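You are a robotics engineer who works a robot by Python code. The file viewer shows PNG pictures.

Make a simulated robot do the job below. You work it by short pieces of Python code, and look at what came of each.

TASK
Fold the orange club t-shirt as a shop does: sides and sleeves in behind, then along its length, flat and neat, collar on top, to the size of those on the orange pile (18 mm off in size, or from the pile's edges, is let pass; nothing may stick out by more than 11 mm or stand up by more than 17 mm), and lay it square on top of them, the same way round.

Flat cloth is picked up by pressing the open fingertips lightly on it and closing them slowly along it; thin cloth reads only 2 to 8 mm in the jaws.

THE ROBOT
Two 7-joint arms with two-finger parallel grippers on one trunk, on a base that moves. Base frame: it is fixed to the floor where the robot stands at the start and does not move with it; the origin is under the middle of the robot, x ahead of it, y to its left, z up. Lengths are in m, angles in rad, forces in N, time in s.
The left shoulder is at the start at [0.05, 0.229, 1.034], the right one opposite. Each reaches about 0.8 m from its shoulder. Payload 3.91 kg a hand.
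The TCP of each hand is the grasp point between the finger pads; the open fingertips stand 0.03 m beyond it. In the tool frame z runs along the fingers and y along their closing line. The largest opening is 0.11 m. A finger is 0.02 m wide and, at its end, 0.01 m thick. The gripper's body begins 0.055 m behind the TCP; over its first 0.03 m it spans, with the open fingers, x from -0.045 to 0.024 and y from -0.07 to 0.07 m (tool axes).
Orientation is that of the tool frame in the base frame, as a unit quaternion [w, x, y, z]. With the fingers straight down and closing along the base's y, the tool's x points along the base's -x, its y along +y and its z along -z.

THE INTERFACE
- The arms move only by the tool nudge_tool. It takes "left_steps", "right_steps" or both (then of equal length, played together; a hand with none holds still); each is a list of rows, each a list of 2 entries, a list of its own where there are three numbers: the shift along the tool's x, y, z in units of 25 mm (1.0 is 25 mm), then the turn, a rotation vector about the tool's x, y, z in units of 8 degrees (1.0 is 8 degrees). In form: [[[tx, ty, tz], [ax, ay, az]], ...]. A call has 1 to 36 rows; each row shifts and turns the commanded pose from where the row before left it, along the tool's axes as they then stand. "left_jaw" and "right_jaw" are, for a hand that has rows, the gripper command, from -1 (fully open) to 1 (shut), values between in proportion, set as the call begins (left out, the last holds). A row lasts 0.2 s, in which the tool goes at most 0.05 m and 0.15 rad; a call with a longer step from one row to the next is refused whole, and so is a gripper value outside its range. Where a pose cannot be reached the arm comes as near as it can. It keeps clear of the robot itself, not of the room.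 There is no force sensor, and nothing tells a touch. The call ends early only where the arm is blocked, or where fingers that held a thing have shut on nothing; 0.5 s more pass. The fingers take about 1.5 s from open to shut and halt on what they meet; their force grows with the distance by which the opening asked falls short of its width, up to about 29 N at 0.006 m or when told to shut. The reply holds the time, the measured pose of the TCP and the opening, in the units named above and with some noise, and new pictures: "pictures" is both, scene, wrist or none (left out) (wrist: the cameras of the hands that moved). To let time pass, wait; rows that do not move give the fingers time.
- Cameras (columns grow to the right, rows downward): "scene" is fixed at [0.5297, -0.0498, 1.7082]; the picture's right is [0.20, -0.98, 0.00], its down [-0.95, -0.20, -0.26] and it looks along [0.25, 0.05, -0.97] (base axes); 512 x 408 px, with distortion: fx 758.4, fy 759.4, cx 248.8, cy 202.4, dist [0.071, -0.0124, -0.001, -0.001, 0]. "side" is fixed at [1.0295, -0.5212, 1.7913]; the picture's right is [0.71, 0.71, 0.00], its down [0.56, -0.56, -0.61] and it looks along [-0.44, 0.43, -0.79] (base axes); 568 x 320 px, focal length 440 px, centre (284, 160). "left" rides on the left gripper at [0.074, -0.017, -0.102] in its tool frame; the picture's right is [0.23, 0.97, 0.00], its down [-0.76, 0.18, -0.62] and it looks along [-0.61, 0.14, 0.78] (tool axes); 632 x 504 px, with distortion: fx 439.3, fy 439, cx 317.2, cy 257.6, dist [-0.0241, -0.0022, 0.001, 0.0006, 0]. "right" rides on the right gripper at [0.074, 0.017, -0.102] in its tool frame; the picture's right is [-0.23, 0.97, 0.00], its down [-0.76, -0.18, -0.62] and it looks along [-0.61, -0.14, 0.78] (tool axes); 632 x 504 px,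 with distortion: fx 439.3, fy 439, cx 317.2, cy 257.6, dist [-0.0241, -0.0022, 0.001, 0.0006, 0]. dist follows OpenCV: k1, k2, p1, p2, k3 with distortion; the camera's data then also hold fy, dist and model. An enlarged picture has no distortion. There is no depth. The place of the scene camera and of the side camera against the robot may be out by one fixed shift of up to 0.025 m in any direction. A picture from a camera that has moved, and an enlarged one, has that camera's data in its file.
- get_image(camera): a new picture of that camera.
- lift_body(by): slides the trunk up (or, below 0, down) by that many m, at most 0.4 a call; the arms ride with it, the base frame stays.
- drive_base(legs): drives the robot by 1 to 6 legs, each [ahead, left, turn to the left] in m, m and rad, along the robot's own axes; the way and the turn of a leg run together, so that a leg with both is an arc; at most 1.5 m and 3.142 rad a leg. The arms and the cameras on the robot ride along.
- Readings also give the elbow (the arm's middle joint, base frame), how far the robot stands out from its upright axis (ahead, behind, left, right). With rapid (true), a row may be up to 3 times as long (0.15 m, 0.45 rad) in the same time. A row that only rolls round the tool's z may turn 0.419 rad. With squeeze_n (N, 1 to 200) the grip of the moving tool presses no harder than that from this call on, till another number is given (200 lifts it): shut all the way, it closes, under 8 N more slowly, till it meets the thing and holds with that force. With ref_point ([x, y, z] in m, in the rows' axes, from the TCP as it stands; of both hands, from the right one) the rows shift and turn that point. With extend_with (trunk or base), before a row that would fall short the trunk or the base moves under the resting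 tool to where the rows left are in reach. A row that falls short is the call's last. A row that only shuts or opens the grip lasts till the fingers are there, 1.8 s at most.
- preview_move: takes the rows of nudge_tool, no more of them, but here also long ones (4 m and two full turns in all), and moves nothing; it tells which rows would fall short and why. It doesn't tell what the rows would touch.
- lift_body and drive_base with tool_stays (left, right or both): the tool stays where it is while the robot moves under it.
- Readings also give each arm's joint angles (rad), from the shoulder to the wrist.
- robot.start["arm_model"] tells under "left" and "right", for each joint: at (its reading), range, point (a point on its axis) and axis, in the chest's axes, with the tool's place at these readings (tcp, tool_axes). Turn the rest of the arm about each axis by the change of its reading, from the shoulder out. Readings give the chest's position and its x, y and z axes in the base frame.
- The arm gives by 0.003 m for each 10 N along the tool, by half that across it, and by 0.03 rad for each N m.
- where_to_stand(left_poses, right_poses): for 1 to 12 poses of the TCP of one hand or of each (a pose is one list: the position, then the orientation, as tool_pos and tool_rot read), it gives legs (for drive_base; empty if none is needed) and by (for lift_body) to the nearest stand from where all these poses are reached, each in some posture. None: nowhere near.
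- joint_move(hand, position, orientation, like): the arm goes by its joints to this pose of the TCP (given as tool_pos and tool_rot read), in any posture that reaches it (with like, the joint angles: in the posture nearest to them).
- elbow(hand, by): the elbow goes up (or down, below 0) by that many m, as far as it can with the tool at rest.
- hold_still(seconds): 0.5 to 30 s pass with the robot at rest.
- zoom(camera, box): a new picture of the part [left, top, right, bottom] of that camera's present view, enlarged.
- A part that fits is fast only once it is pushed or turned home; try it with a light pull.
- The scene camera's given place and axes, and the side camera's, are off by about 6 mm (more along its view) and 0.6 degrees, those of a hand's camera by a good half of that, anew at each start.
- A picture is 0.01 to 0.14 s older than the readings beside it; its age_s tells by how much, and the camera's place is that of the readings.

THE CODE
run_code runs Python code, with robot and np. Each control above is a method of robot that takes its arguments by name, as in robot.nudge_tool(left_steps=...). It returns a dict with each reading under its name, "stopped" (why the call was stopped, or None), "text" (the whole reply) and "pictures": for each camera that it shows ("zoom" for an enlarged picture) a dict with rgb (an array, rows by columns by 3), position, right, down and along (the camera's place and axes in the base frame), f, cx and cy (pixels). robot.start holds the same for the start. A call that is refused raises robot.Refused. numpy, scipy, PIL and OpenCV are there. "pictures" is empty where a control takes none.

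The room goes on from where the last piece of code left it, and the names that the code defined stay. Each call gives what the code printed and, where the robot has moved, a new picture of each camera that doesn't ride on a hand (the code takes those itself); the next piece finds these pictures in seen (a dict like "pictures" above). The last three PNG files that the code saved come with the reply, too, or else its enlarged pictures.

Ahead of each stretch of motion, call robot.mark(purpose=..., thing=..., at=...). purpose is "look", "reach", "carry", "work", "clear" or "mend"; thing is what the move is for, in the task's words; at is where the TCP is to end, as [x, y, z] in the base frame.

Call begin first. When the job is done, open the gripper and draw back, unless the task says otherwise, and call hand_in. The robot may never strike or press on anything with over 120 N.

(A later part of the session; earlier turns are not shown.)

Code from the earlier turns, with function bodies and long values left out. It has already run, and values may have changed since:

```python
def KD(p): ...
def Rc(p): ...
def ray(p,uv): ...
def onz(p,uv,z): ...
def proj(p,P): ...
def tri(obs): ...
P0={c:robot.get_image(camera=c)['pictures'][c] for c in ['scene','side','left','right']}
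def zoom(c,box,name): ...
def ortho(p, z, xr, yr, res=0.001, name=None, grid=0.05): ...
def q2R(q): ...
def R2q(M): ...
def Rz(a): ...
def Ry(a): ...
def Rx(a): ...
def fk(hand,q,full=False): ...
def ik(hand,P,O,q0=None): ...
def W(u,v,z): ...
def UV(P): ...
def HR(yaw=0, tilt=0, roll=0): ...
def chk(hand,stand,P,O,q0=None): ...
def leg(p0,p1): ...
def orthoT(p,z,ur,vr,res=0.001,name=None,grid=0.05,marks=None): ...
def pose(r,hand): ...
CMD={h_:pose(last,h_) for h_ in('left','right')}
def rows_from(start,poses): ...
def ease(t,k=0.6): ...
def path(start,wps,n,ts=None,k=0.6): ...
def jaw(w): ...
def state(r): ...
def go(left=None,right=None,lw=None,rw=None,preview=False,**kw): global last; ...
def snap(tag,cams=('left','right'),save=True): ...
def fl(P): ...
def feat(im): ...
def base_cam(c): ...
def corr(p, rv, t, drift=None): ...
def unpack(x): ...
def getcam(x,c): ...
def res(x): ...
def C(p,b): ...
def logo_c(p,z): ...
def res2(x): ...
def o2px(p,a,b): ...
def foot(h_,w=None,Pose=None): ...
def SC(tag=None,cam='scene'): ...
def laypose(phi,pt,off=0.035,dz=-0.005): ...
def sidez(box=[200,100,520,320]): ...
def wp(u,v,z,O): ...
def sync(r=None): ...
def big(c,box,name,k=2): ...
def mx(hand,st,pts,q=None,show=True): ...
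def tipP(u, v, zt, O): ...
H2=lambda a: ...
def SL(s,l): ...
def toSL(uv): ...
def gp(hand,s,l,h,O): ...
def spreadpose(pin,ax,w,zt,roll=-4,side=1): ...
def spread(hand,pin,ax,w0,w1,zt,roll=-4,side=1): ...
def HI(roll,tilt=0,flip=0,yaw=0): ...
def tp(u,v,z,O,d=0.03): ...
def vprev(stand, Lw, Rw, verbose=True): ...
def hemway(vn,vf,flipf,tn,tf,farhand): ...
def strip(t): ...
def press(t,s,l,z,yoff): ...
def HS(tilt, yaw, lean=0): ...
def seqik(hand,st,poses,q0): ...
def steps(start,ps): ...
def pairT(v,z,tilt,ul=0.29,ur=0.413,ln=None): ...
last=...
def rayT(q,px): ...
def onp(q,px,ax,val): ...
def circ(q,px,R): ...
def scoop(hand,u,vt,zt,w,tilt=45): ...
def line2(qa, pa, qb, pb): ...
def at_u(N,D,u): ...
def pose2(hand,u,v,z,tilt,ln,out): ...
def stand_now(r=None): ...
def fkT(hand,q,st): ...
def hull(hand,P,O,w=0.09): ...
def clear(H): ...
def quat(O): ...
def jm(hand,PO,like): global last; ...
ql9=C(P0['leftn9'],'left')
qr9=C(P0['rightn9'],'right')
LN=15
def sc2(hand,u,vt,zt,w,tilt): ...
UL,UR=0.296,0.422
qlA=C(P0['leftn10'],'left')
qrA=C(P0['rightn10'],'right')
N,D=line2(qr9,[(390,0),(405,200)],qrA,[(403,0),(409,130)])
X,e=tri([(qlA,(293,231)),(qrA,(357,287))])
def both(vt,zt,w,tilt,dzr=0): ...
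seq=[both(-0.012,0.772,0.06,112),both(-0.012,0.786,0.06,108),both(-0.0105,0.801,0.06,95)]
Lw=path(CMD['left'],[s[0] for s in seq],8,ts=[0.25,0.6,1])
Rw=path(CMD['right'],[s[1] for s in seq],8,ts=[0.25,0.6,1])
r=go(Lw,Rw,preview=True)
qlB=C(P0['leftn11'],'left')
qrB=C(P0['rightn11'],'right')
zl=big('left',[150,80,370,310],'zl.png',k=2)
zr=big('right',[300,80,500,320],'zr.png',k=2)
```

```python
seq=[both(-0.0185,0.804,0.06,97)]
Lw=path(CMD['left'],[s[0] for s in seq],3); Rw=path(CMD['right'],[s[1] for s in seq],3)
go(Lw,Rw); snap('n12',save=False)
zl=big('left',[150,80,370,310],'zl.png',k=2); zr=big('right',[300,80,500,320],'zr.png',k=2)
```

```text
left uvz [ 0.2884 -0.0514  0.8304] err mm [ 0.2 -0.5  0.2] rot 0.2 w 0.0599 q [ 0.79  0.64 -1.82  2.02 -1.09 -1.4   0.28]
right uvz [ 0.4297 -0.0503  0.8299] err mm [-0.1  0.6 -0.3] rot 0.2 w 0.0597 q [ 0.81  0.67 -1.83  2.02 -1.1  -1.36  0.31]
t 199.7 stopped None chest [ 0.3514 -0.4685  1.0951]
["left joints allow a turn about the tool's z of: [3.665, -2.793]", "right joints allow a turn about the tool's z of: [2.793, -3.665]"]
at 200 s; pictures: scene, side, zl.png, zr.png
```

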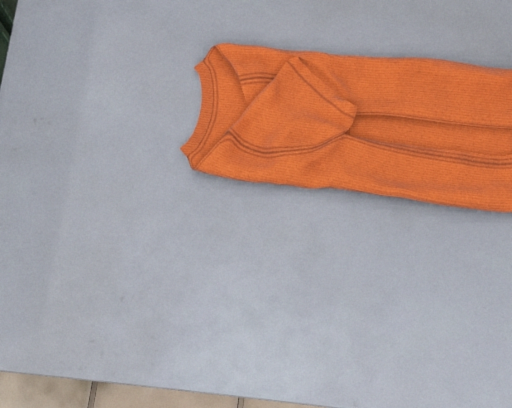

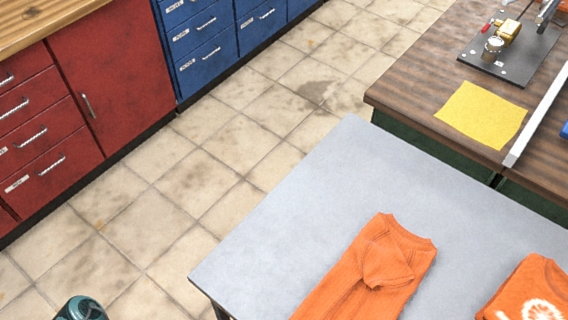

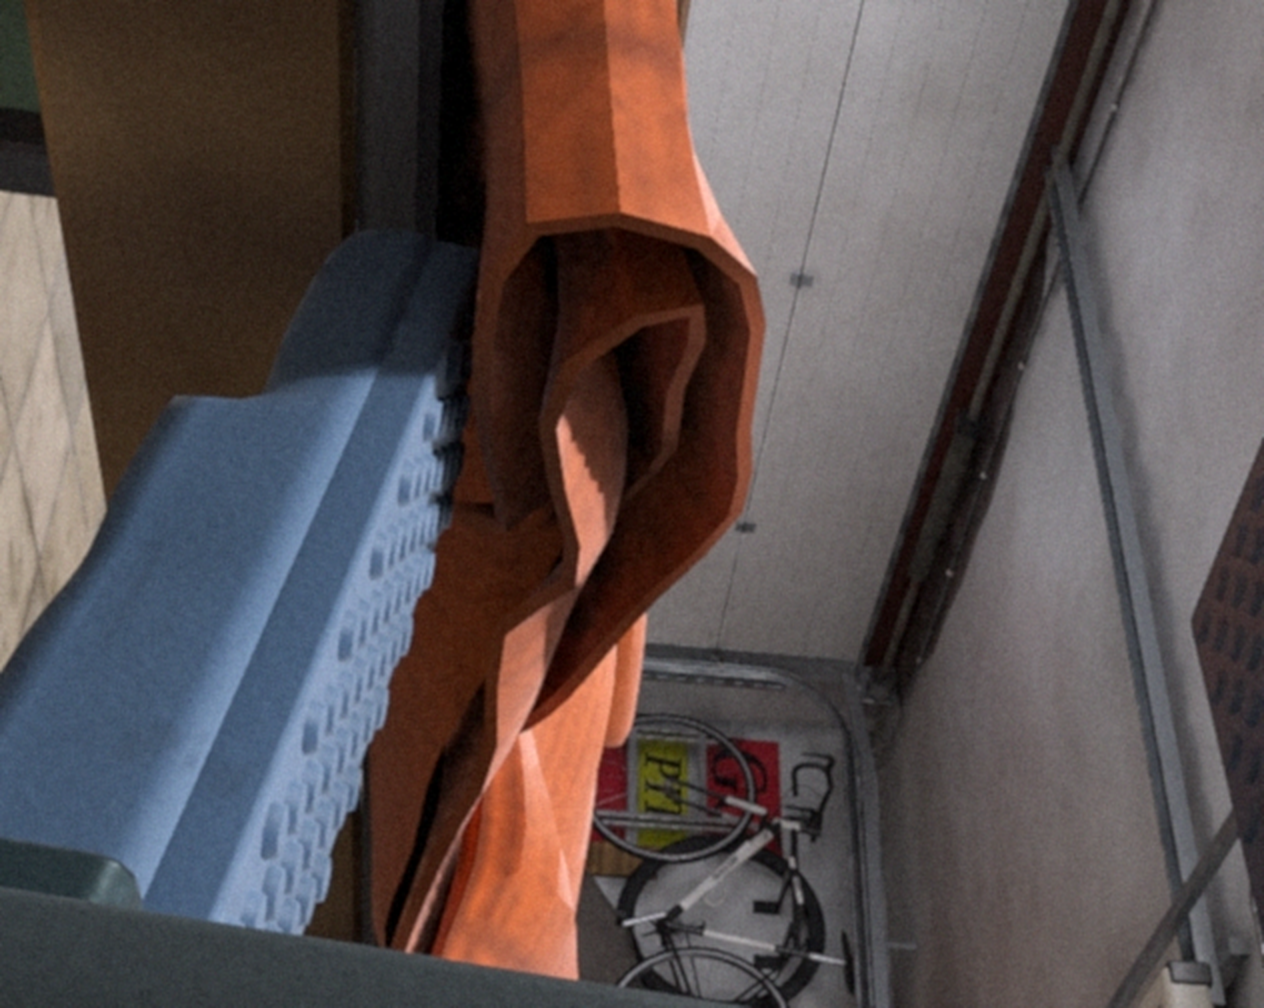

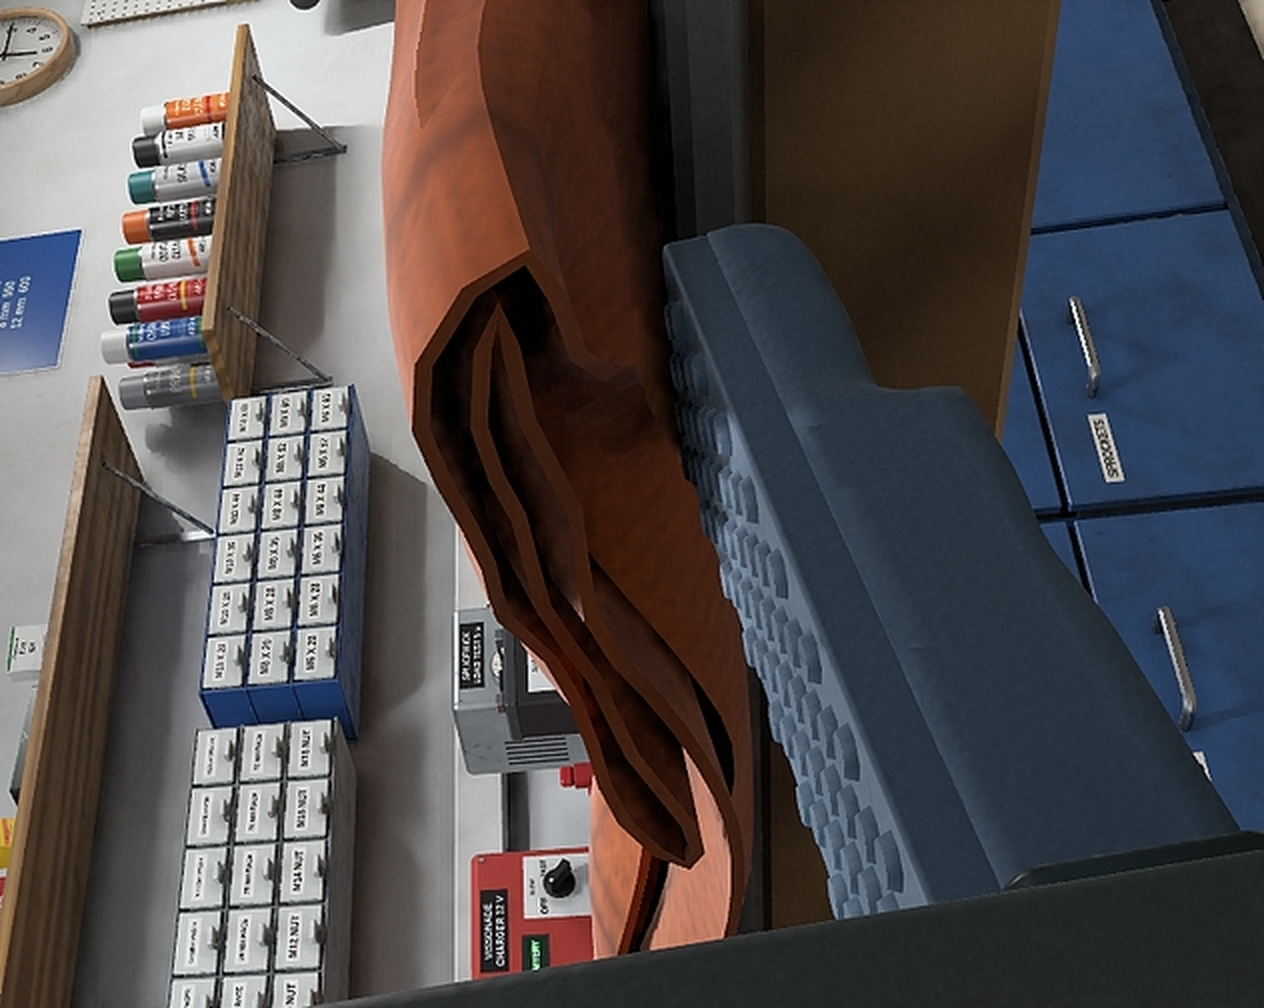

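```python
seq=[both(-0.011,0.803,0.06,95),both(-0.0085,0.811,0.06,90),both(-0.001,0.814,0.06,86)]
Lw=path(CMD['left'],[s[0] for s in seq],5); Rw=path(CMD['right'],[s[1] for s in seq],5)
go(Lw,Rw); snap('n13',save=False)
zl=big('left',[150,80,370,310],'zl.png',k=2); zr=big('right',[300,80,500,320],'zr.png',k=2)
```

```text
left uvz [ 0.288  -0.0364  0.841 ] err mm [-0.3 -8.5 -4.9] rot 1.8 w 0.0614 q [ 0.86  0.68 -1.74  2.14 -0.76 -1.31  0.18]
right uvz [ 0.4296 -0.0345  0.8425] err mm [-0.2 -6.7 -3.4] rot 1.6 w 0.0608 q [ 0.88  0.71 -1.75  2.14 -0.76 -1.28  0.2 ]
t 201.0 stopped None chest [ 0.3515 -0.4698  1.0951]
["left joints allow a turn about the tool's z of: [3.84, -3.84]", "right joints allow a turn about the tool's z of: [4.014, -3.84]"]
at 201 s; pictures: scene, side, zl.png, zr.png
```

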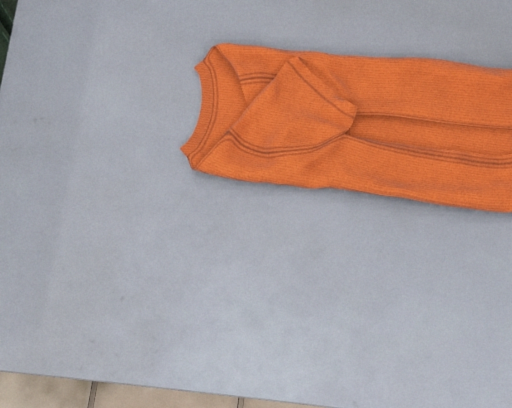

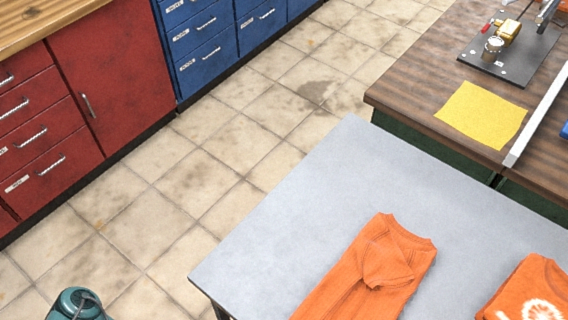

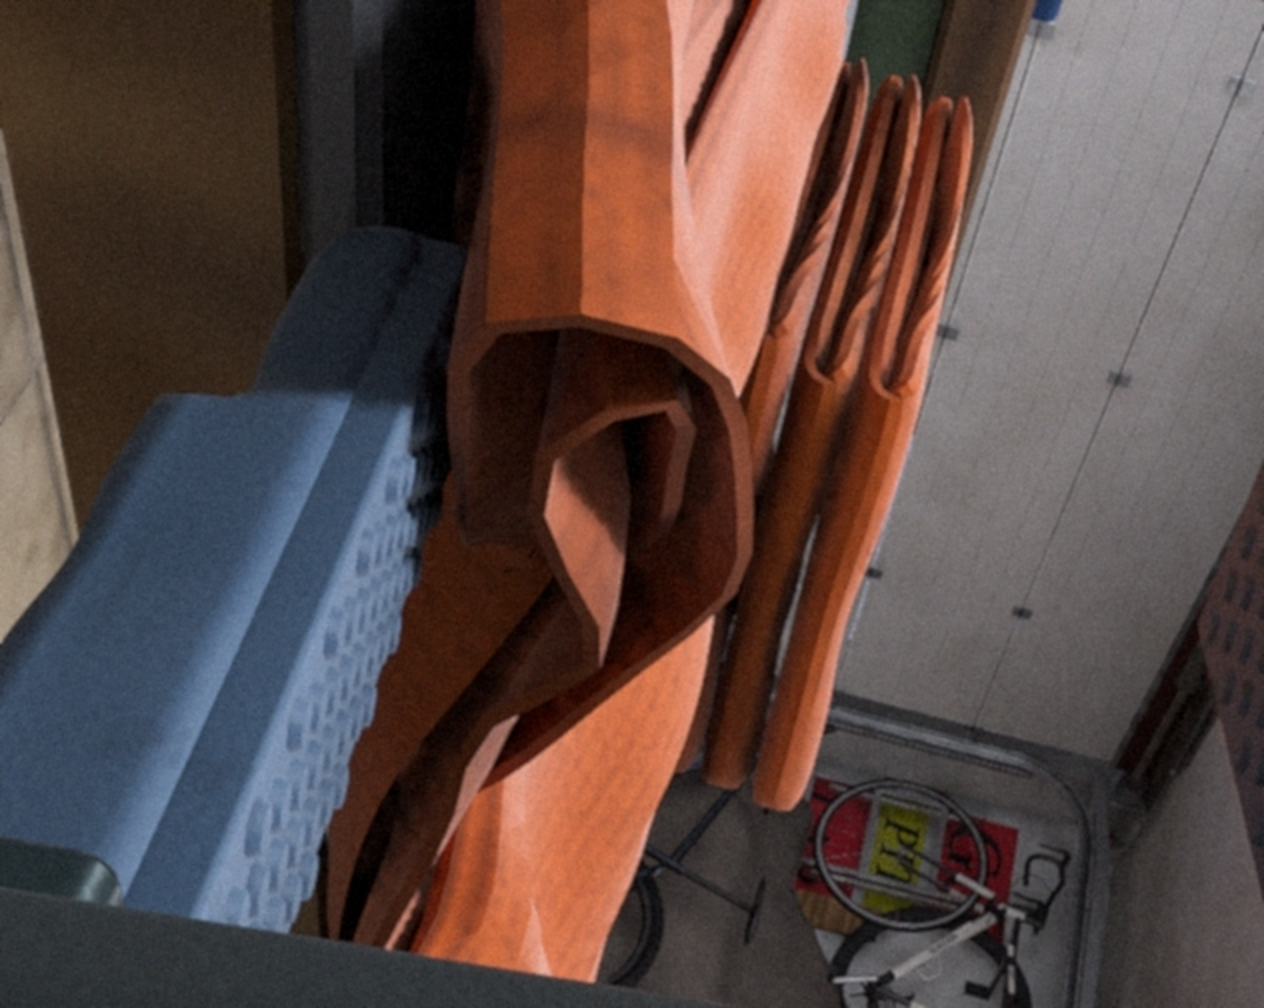

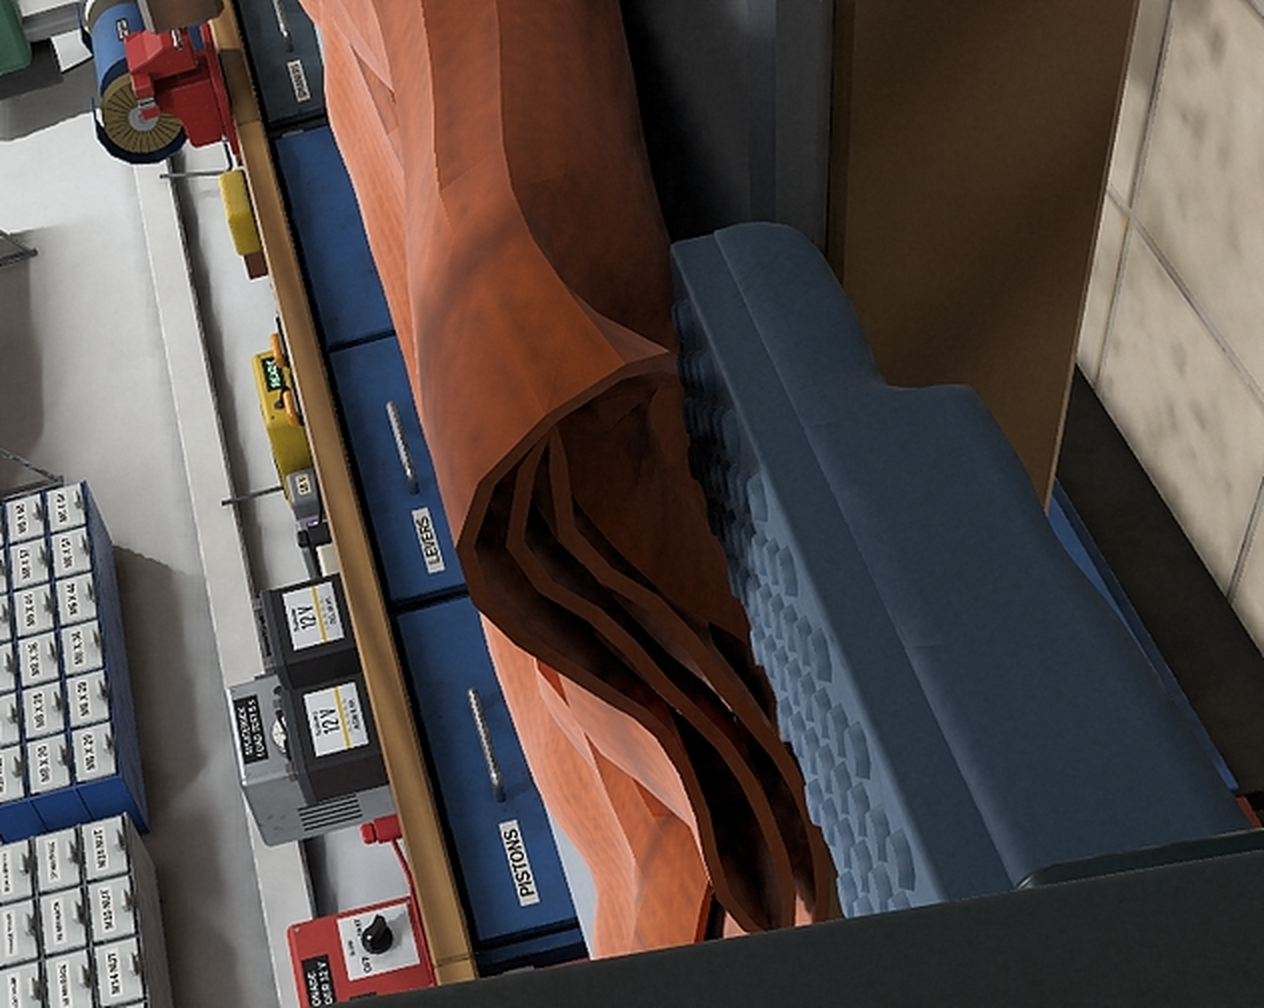

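```python
ws=[0.04,0.025,0.012,0.007,0.007,0.007]
Lw=[sc2('left',UL,-0.0115,0.809,w,88) for w in ws]; Rw=[sc2('right',UR,-0.0098,0.810,w,88) for w in ws]
print(steps(CMD['left'],Lw))
go(Lw,Rw,lw=0.0,rw=0.0); snap('n14')
```

```text
(np.float64(0.0199), 0.035)
left uvz [ 0.2886 -0.0419  0.8134] err mm [ 0.4 -1.5 -0.1] rot 0.1 w 0.0042 q [ 0.8   0.65 -1.79  2.03 -0.92 -1.33  0.27]
right uvz [ 0.4298 -0.0382  0.8143] err mm [ 0.   0.4 -0.2] rot 0.2 w 0.0044 q [ 0.83  0.68 -1.8   2.04 -0.92 -1.3   0.3 ]
t 202.3 stopped None chest [ 0.3516 -0.4685  1.0954]
["left joints allow a turn about the tool's z of: [3.84, -3.491]", "right joints allow a turn about the tool's z of: [3.665, -3.84]"]
at 202 s; pictures: scene, side, left.png, right.png
```

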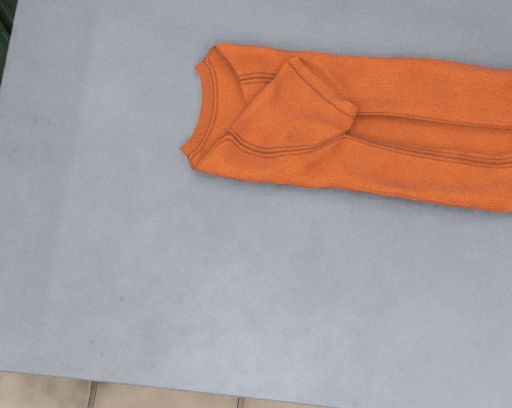

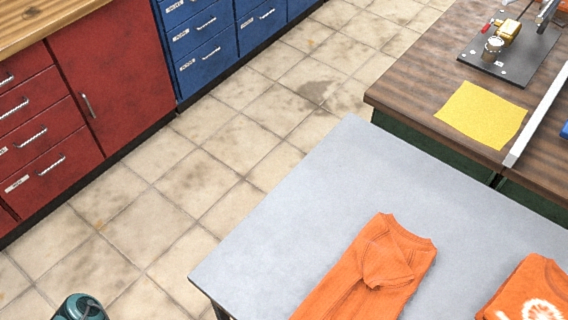

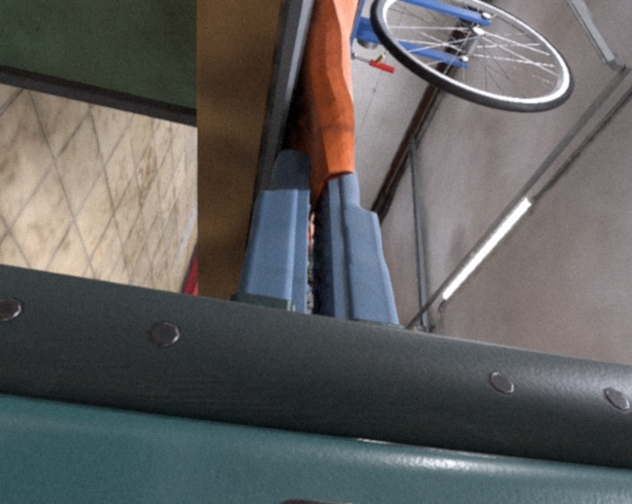

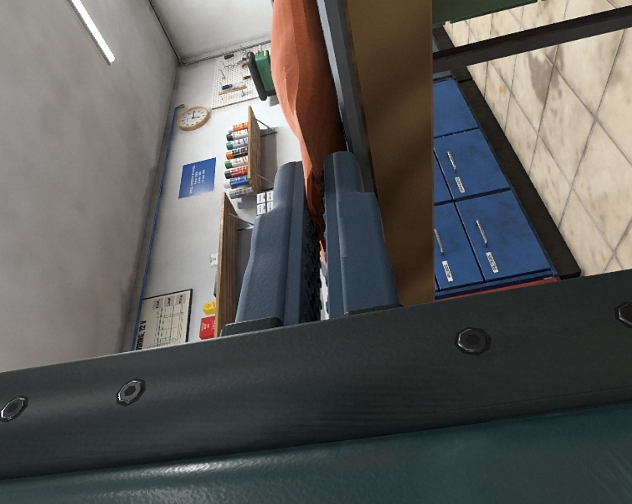

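```python
zl=big('left',[230,100,400,290],'zl.png',k=1); zr=big('right',[240,100,400,290],'zr.png',k=1)
def hp(v,z,t,ul=None,ur=None): return pose2('left',ul or UL,v,z,t,LN,True),pose2('right',ur or UR,v,z,t,LN,True)
for sv in (-0.25,-0.22,-0.19):
  for zc in (1.095,1.18,1.26):
    st=(0.355,sv,-0.65,zc); out=[]
    qq=np.array([1.57,0.62,-1.,2.3,1.92,-1.73,0.19])
    for (v,z,t) in ((0.02,1.02,0),(0.15,0.97,-30),(0.24,0.835,-50),(0.24,0.835,-58),(0.27,0.85,-55)):
        qq,e=chk('left',st,*hp(v,z,t)[0],qq); out.append((round(e,3),qq[3].round(2),qq[5].round(2)))
    print(sv,zc,[tuple(float(y) for y in x) for x in out])
```

```text
-0.25 1.095 [(0.0, 2.32, -1.72), (0.0, 1.51, -1.91), (0.014, 0.34, -1.96), (0.038, 0.45, -1.96), (0.052, 0.39, -1.96)]
-0.25 1.18 [(0.0, 2.43, -1.62), (0.0, 1.53, -1.81), (0.029, 0.14, -1.96), (0.051, 0.2, -1.96), (0.064, 0.16, -1.96)]
-0.25 1.26 [(0.0, 2.44, -1.51), (0.0, 1.47, -1.71), (0.055, 0.13, -1.83), (0.078, 0.13, -1.91), (0.087, 0.13, -1.89)]
-0.22 1.095 [(0.0, 2.4, -1.69), (0.0, 1.66, -1.87), (0.0, 0.61, -1.96), (0.015, 0.51, -1.96), (0.028, 0.45, -1.96)]
-0.22 1.18 [(0.014, 2.46, -1.63), (0.0, 1.67, -1.77), (0.006, 0.19, -1.96), (0.028, 0.24, -1.96), (0.039, 0.2, -1.96)]
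-0.22 1.26 [(0.018, 2.46, -1.55), (0.0, 1.61, -1.68), (0.032, 0.14, -1.85), (0.055, 0.13, -1.93), (0.064, 0.13, -1.91)]
-0.19 1.095 [(0.003, 2.46, -1.66), (0.0, 1.79, -1.83), (0.0, 0.91, -1.96), (0.0, 0.69, -1.96), (0.005, 0.52, -1.96)]
-0.19 1.18 [(0.034, 2.46, -1.64), (0.0, 1.8, -1.73), (0.0, 0.67, -1.93), (0.005, 0.3, -1.96), (0.015, 0.24, -1.96)]
-0.19 1.26 [(0.039, 2.46, -1.59), (0.0, 1.75, -1.66), (0.01, 0.15, -1.86), (0.033, 0.13, -1.94), (0.041, 0.13, -1.93)]
at 202 s; pictures: zl.png, zr.png
```

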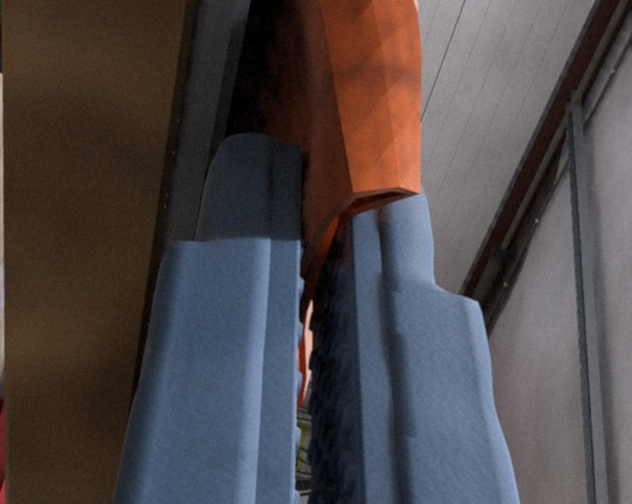

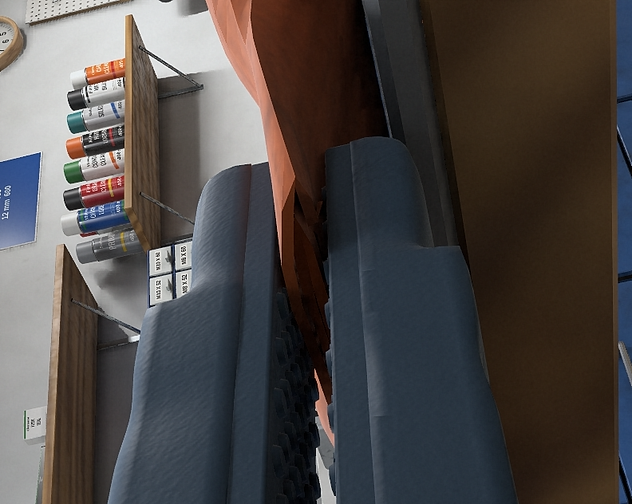

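```python
UL,UR=0.295,0.423
robot.mark(purpose='work',thing='orange club t-shirt (fold along its length)',at=[float(x) for x in hp(0.24,0.835,-55)[0][0]])
seq=[hp(-0.022,0.835,62),hp(-0.03,0.87,43),hp(-0.03,0.92,29),hp(-0.028,0.97,20),hp(-0.025,1.015,14)]
Lw=path(CMD['left'],[s[0] for s in seq],17,ts=[0.25,0.47,0.67,0.85,1],k=0.4); Rw=path(CMD['right'],[s[1] for s in seq],17,ts=[0.25,0.47,0.67,0.85,1],k=0.4)
print(steps(CMD['left'],Lw))
r=go(Lw,Rw,preview=True)
if 'every row' in r['text']:
    go(Lw,Rw); snap('n15'); p=SC('n15'); orthoT(p,0.803,(0.1,0.62),(0.0,0.55),0.0008,'o.png')
```

```text
(np.float64(0.0201), 0.112)
every row is in reach
left uvz [ 0.2869 -0.0328  1.0434] err mm [-0.3 -0.8  0.3] rot 0.3 w 0.0042 q [ 1.53  0.57 -1.09  1.93  1.52 -1.7  -0.26]
right uvz [ 0.431  -0.0313  1.0431] err mm [ 0.2  0.7 -0. ] rot 0.2 w 0.0044 q [ 1.58  0.6  -1.15  1.92  1.56 -1.64 -0.3 ]
t 206.2 stopped None chest [ 0.3515 -0.4685  1.0942]
["left joints allow a turn about the tool's z of: [2.618, -3.316]", "right joints allow a turn about the tool's z of: [3.316, -2.618]"]
at 207 s; pictures: scene, side, left.png, right.png, o.png
```

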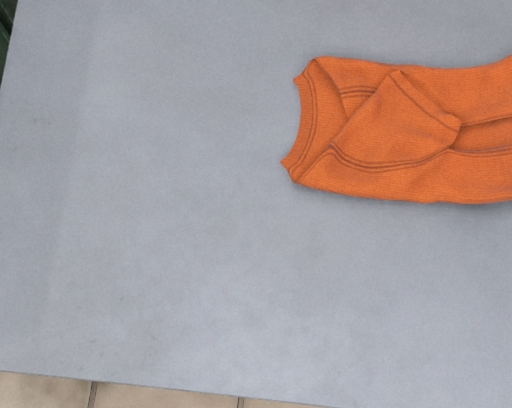

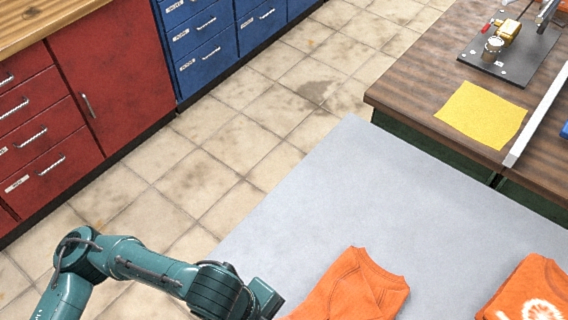

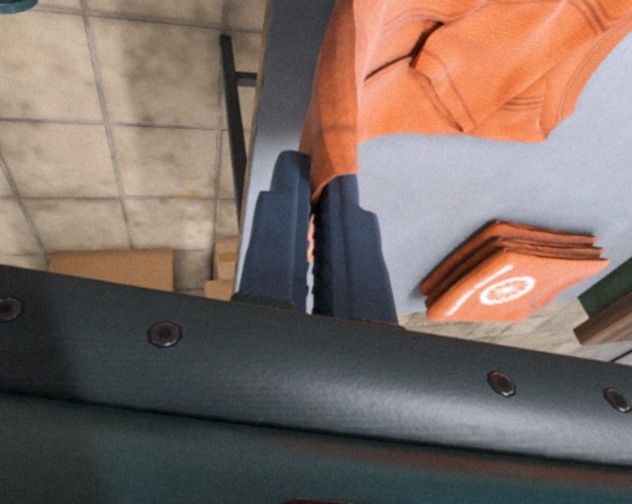

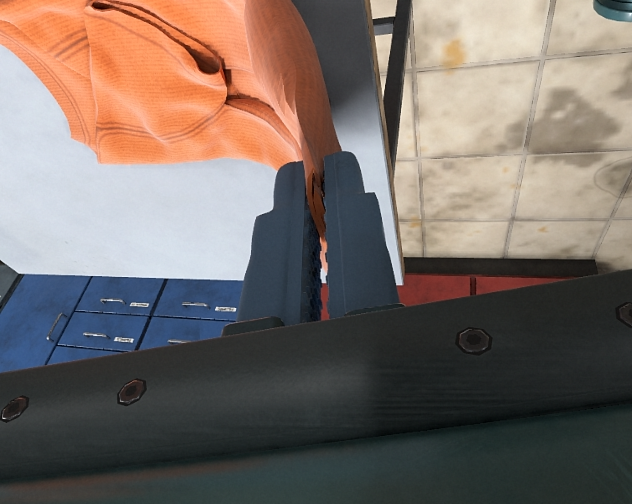

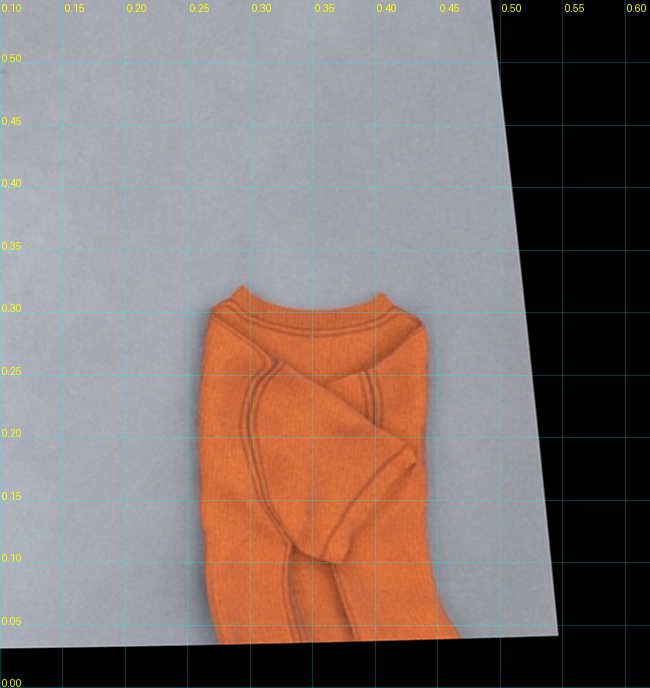

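```python
UL,UR=0.287,0.415
seq=[hp(-0.068,1.032,13)]
Lw=path(CMD['left'],[s[0] for s in seq],5); Rw=path(CMD['right'],[s[1] for s in seq],5)
go(Lw,Rw); snap('n16'); p=SC('n16'); orthoT(p,0.803,(0.1,0.62),(0.0,0.45),0.0008,'o.png')
```

```text
left uvz [ 0.2787 -0.0752  1.0606] err mm [-0.5 -0.7  0.4] rot 0.1 w 0.0042 q [ 1.56  0.6  -1.04  2.06  1.61 -1.75 -0.15]
right uvz [ 0.4225 -0.0742  1.0603] err mm [-0.2  0.3  0.1] rot 0.2 w 0.0044 q [ 1.61  0.59 -1.12  2.04  1.63 -1.69 -0.16]
t 208.2 stopped None chest [ 0.3516 -0.4684  1.0943]
["left joints allow a turn about the tool's z of: [2.793, -3.142]", "right joints allow a turn about the tool's z of: [3.142, -2.793]"]
at 209 s; pictures: scene, side, left.png, right.png, o.png
```

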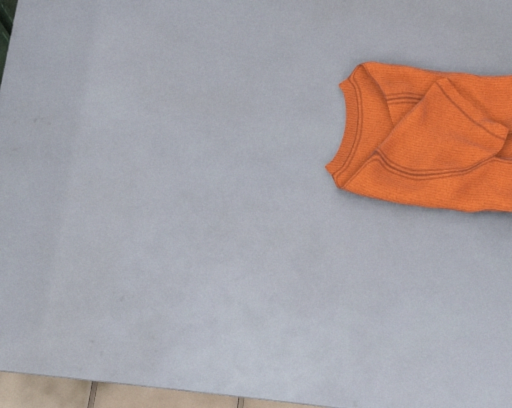

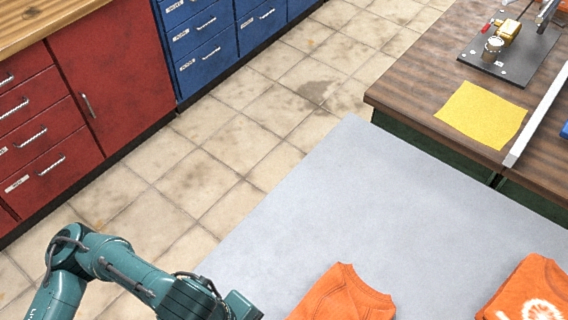

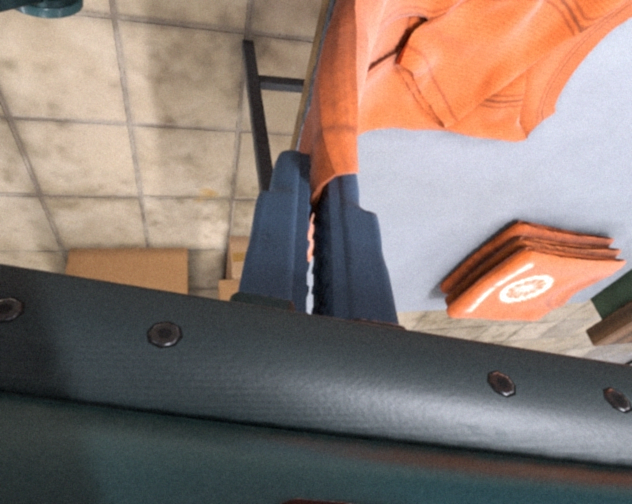

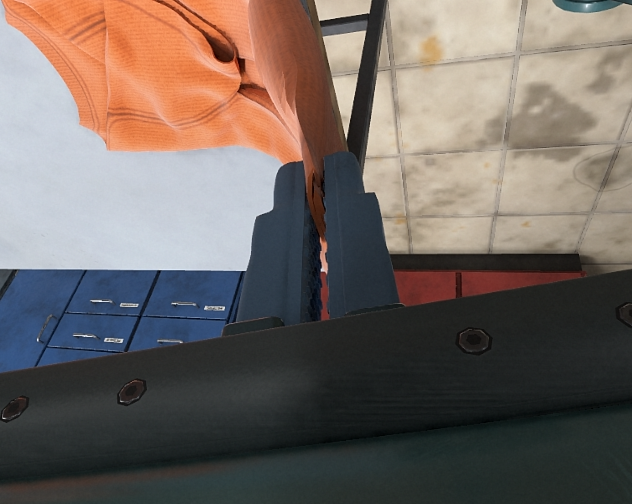

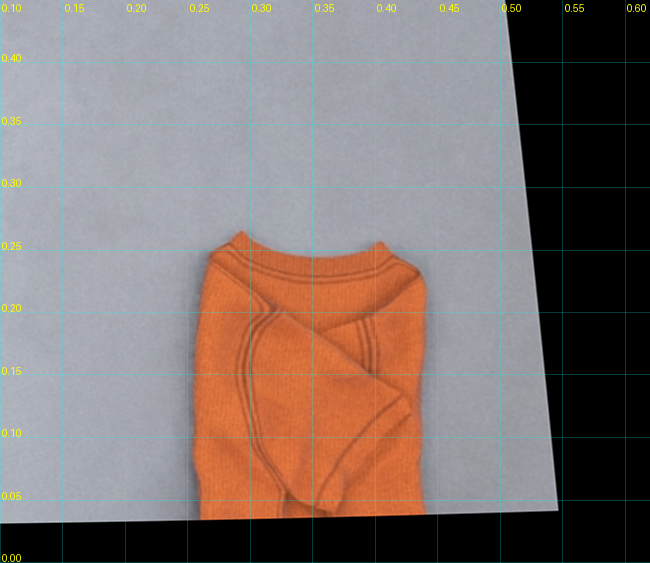

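```python
UL,UR=0.282,0.410
seq=[hp(-0.01,1.032,6),hp(0.04,1.026,-4)]
Lw=path(CMD['left'],[s[0] for s in seq],8); Rw=path(CMD['right'],[s[1] for s in seq],8)
r=go(Lw,Rw,preview=True)
if 'every row' in r['text']:
    go(Lw,Rw)
    r=robot.drive_base(legs=[[0.270,0.0,0]],tool_stays='both'); last=r; state(r); print(r['text'][-300:])
    snap('n17'); p=SC('n17'); orthoT(p,0.803,(0.1,0.62),(0.0,0.45),0.0008,'o.png')
```

```text
every row is in reach
left uvz [0.274  0.0415 1.0548] err mm [-0.2 -0.6 -0.1] rot 0.3 w 0.0042 q [ 1.6   0.42 -1.14  1.36  1.71 -1.82 -0.56]
right uvz [0.4179 0.0426 1.0545] err mm [ 0.2  0.6 -0.4] rot 0.1 w 0.0044 q [ 1.62  0.36 -1.18  1.3   1.72 -1.8  -0.56]
t 210.8 stopped None chest [ 0.3515 -0.4686  1.0983]
["left joints allow a turn about the tool's z of: [2.443, -3.665]", "right joints allow a turn about the tool's z of: [3.665, -2.443]"]
left uvz [0.2749 0.0413 1.0547] err mm [ 0.6 -0.8 -0.2] rot 0.1 w 0.0042 q [ 1.61  0.64 -0.98  2.38  2.05 -1.68  0.29]
right uvz [0.4181 0.0424 1.055 ] err mm [0.3 0.3 0.1] rot 0.3 w 0.0044 q [ 1.63  0.56 -1.03  2.33  2.02 -1.67  0.3 ]
t 217.2 stopped None chest [ 0.3545 -0.1989  1.0951]
, 0.302]
right_elbow: [1.288, -0.192, 1.123]
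trunk travel left (down, up): [-0.315, 0.188]
robot x, y, heading: [0.9431, -0.5468, 1.672]
stands out: [0.39, 0.3, 0.47, 0.45]
chest position: [0.9412, -0.5475, 1.0951]
chest axes: [[-0.0933, 0.9956, 0.0002], [-0.9956, -0.0933, 0.0], [0.0, -0.0002, 1.0]]
at 220 s; pictures: scene, side, left.png, right.png, o.png
```

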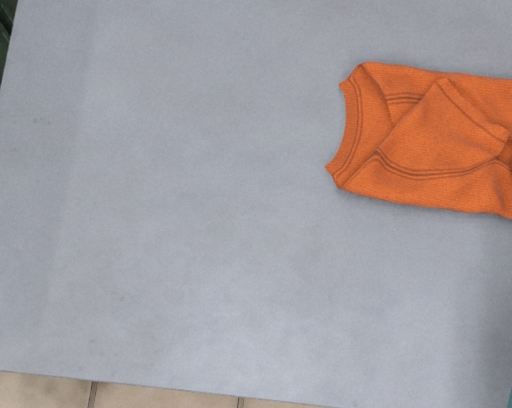

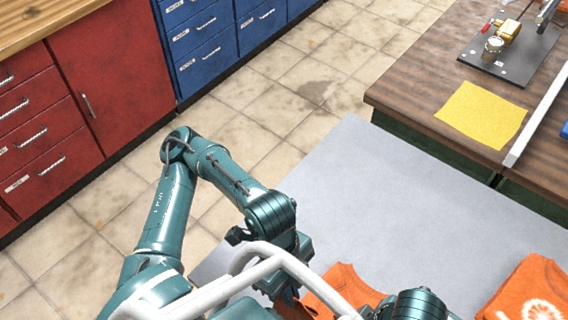

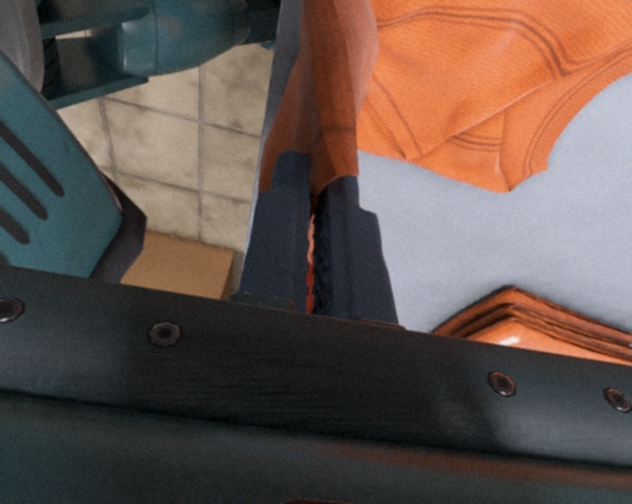

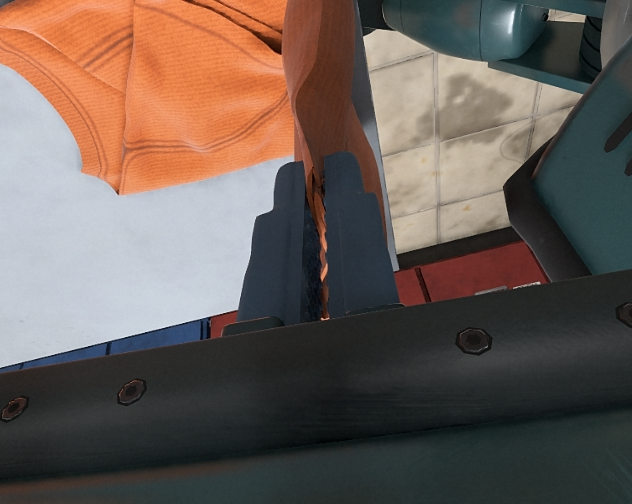

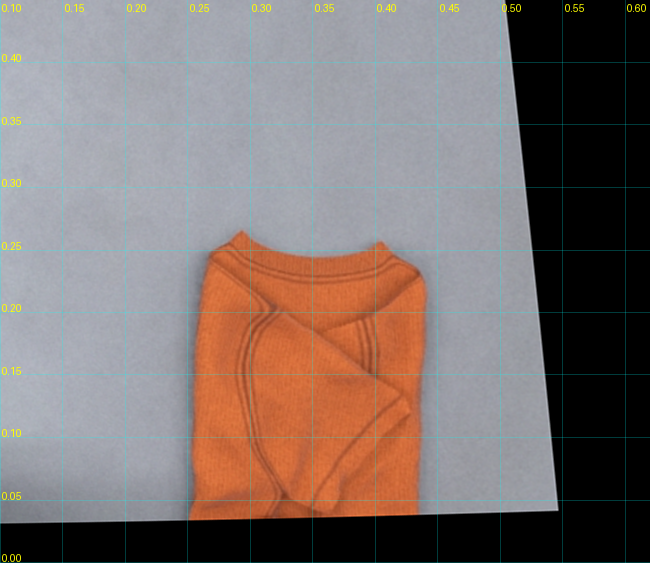

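```python
qa=C(P0['leftn17'],'left'); qb=C(P0['rightn17'],'right')
print('right tip',onp(qa,(549,167),2,0.805).round(4),'right shoulder',onp(qa,(510,191),2,0.808).round(4))
print('left tip',onp(qb,(82,172),2,0.805).round(4),'left shoulder',onp(qb,(120,194),2,0.808).round(4))
def hp2(uc,v,z,t,yaw=0,half=0.064):
    out=[]
    for hand,sg in (('left',-1),('right',1)):
        P,O=pose2(hand,uc+sg*half,v,z,t,LN,True); c=W(uc,v,z); R_=Rz(yaw)
        out.append((c+R_@(P-c),R_@O))
    return out
seq=[hp2(0.347,0.10,1.008,-16,-1),hp2(0.349,0.16,0.966,-29,-2),hp2(0.350,0.205,0.91,-42,-2.5),hp2(0.351,0.228,0.865,-51,-3)]
Lw=path(CMD['left'],[s[0] for s in seq],15); Rw=path(CMD['right'],[s[1] for s in seq],15)
print(steps(CMD['left'],Lw))
e1=hp2(0.3515,0.237,0.836,-55,-3); e2=hp2(0.3515,0.27,0.855,-50,-3)
go(Lw+[e1[0],e2[0]],Rw+[e1[1],e2[1]],preview=True);
```

```text
right tip [0.3991 0.2566 0.805 ] right shoulder [0.4343 0.2387 0.808 ]
left tip [0.2937 0.2637 0.805 ] left shoulder [0.2605 0.2458 0.808 ]
(np.float64(0.0259), 0.072)
every row is in reach
at 224 s; pictures: scene, side
```

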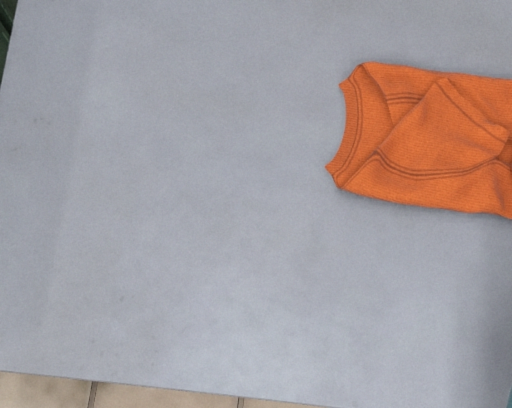

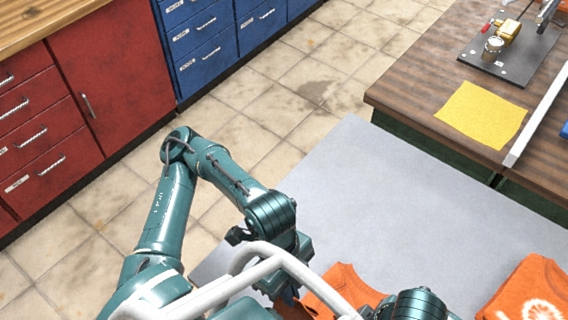

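```python
seq=[hp2(0.346,0.10,0.980,-14,-1),hp2(0.348,0.16,0.924,-26,-2),hp2(0.349,0.205,0.879,-41,-2.5),hp2(0.3495,0.226,0.853,-51,-3)]
Lw=path(CMD['left'],[s[0] for s in seq],16); Rw=path(CMD['right'],[s[1] for s in seq],16)
print(steps(CMD['left'],Lw))
r=go(Lw,Rw,preview=True)
if 'every row' in r['text']:
    go(Lw,Rw); snap('n18'); p=SC('n18'); orthoT(p,0.815,(0.1,0.62),(0.0,0.45),0.0008,'o.png')
```

```text
(np.float64(0.0251), 0.076)
every row is in reach
left uvz [0.2802 0.2508 0.8712] err mm [ 1.2 -1.5 -0. ] rot 0.1 w 0.0042 q [ 1.34  0.26 -1.49  0.92  2.16 -1.96 -0.71]
right uvz [0.4238 0.2447 0.8717] err mm [ 1.4 -0.   0.5] rot 0.3 w 0.0044 q [ 1.27  0.28 -1.36  0.99  2.09 -1.93 -0.57]
t 231.4 stopped None chest [ 0.3545 -0.1988  1.095 ]
["left joints allow a turn about the tool's z of: [2.269, -4.014]", "right joints allow a turn about the tool's z of: [3.84, -2.443]"]
at 234 s; pictures: scene, side, left.png, right.png, o.png
```

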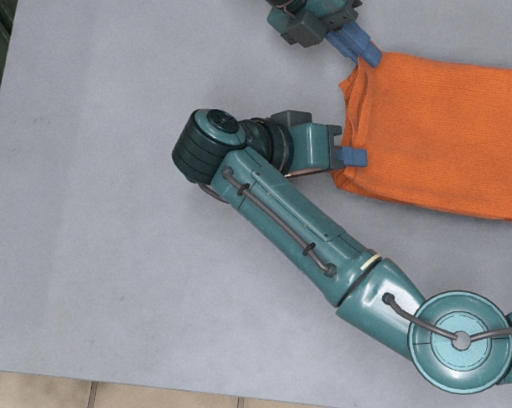

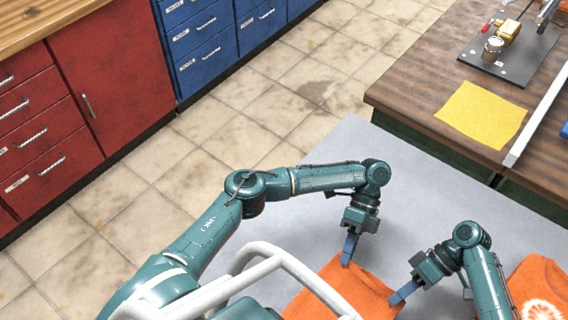

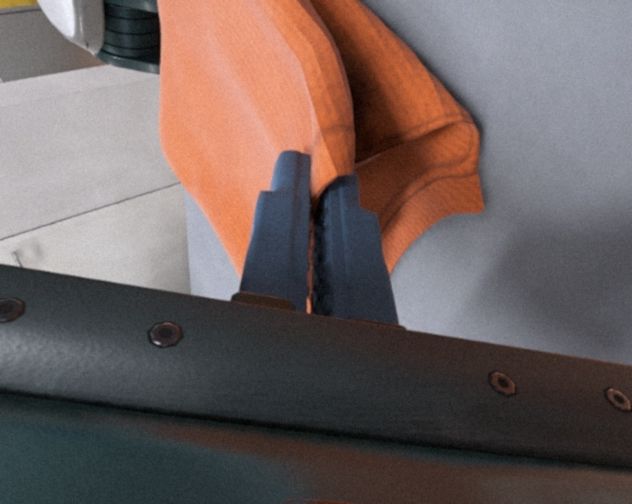

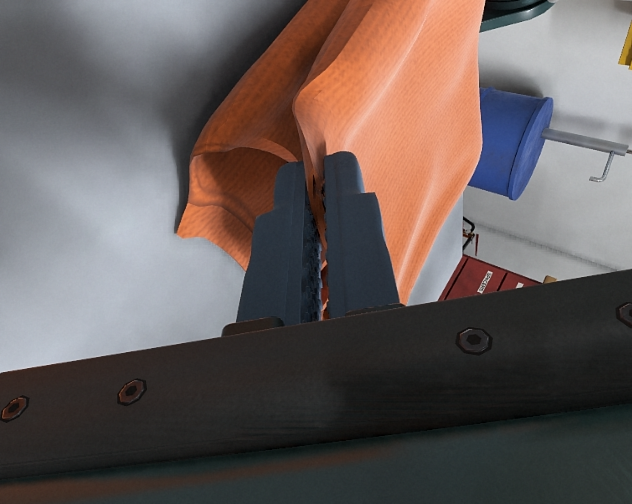

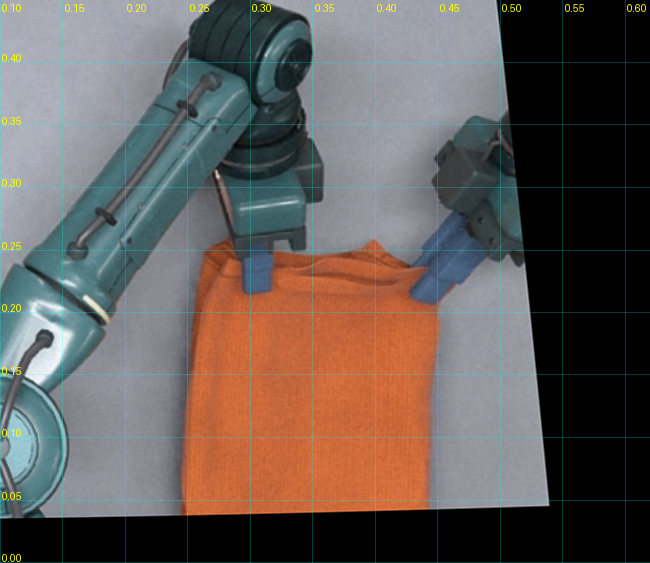

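```python
z=big('scene',[300,20,512,240],'z.png',k=1)
orthoT(z,0.858,(0.22,0.48),(0.1,0.3),0.0003,'a.png',grid=0.01)
orthoT(z,0.806,(0.22,0.48),(0.03,0.3),0.0003,'b.png',grid=0.01)
qa=C(P0['leftn18'],'left'); qb=C(P0['rightn18'],'right')
print('L: left collar tip',onp(qa,(484,212),2,0.803).round(4),'shoulder',onp(qa,(476,125),2,0.808).round(4))
print('R: right collar tip',onp(qb,(176,234),2,0.803).round(4),'shoulder',onp(qb,(190,155),2,0.812).round(4))
for px in [(159,20),(163,150)]: print('fold L',onp(qa,px,2,0.825).round(4),onp(qa,px,2,0.835).round(4))
for px in [(481,20),(481,155)]: print('fold R',onp(qb,px,2,0.825).round(4),onp(qb,px,2,0.835).round(4))
```

```text
L: left collar tip [0.2881 0.2674 0.803 ] shoulder [0.2609 0.2504 0.808 ]
R: right collar tip [0.4036 0.2596 0.803 ] shoulder [0.4307 0.2396 0.812 ]
fold L [0.3258 0.0317 0.825 ] [0.3131 0.0572 0.835 ]
fold L [0.4401 0.0174 0.825 ] [0.417  0.0442 0.835 ]
fold R [0.3484 0.0209 0.825 ] [0.3645 0.0458 0.835 ]
fold R [0.212  0.0078 0.825 ] [0.2405 0.0339 0.835 ]
at 234 s; pictures: z.png, a.png, b.png
```

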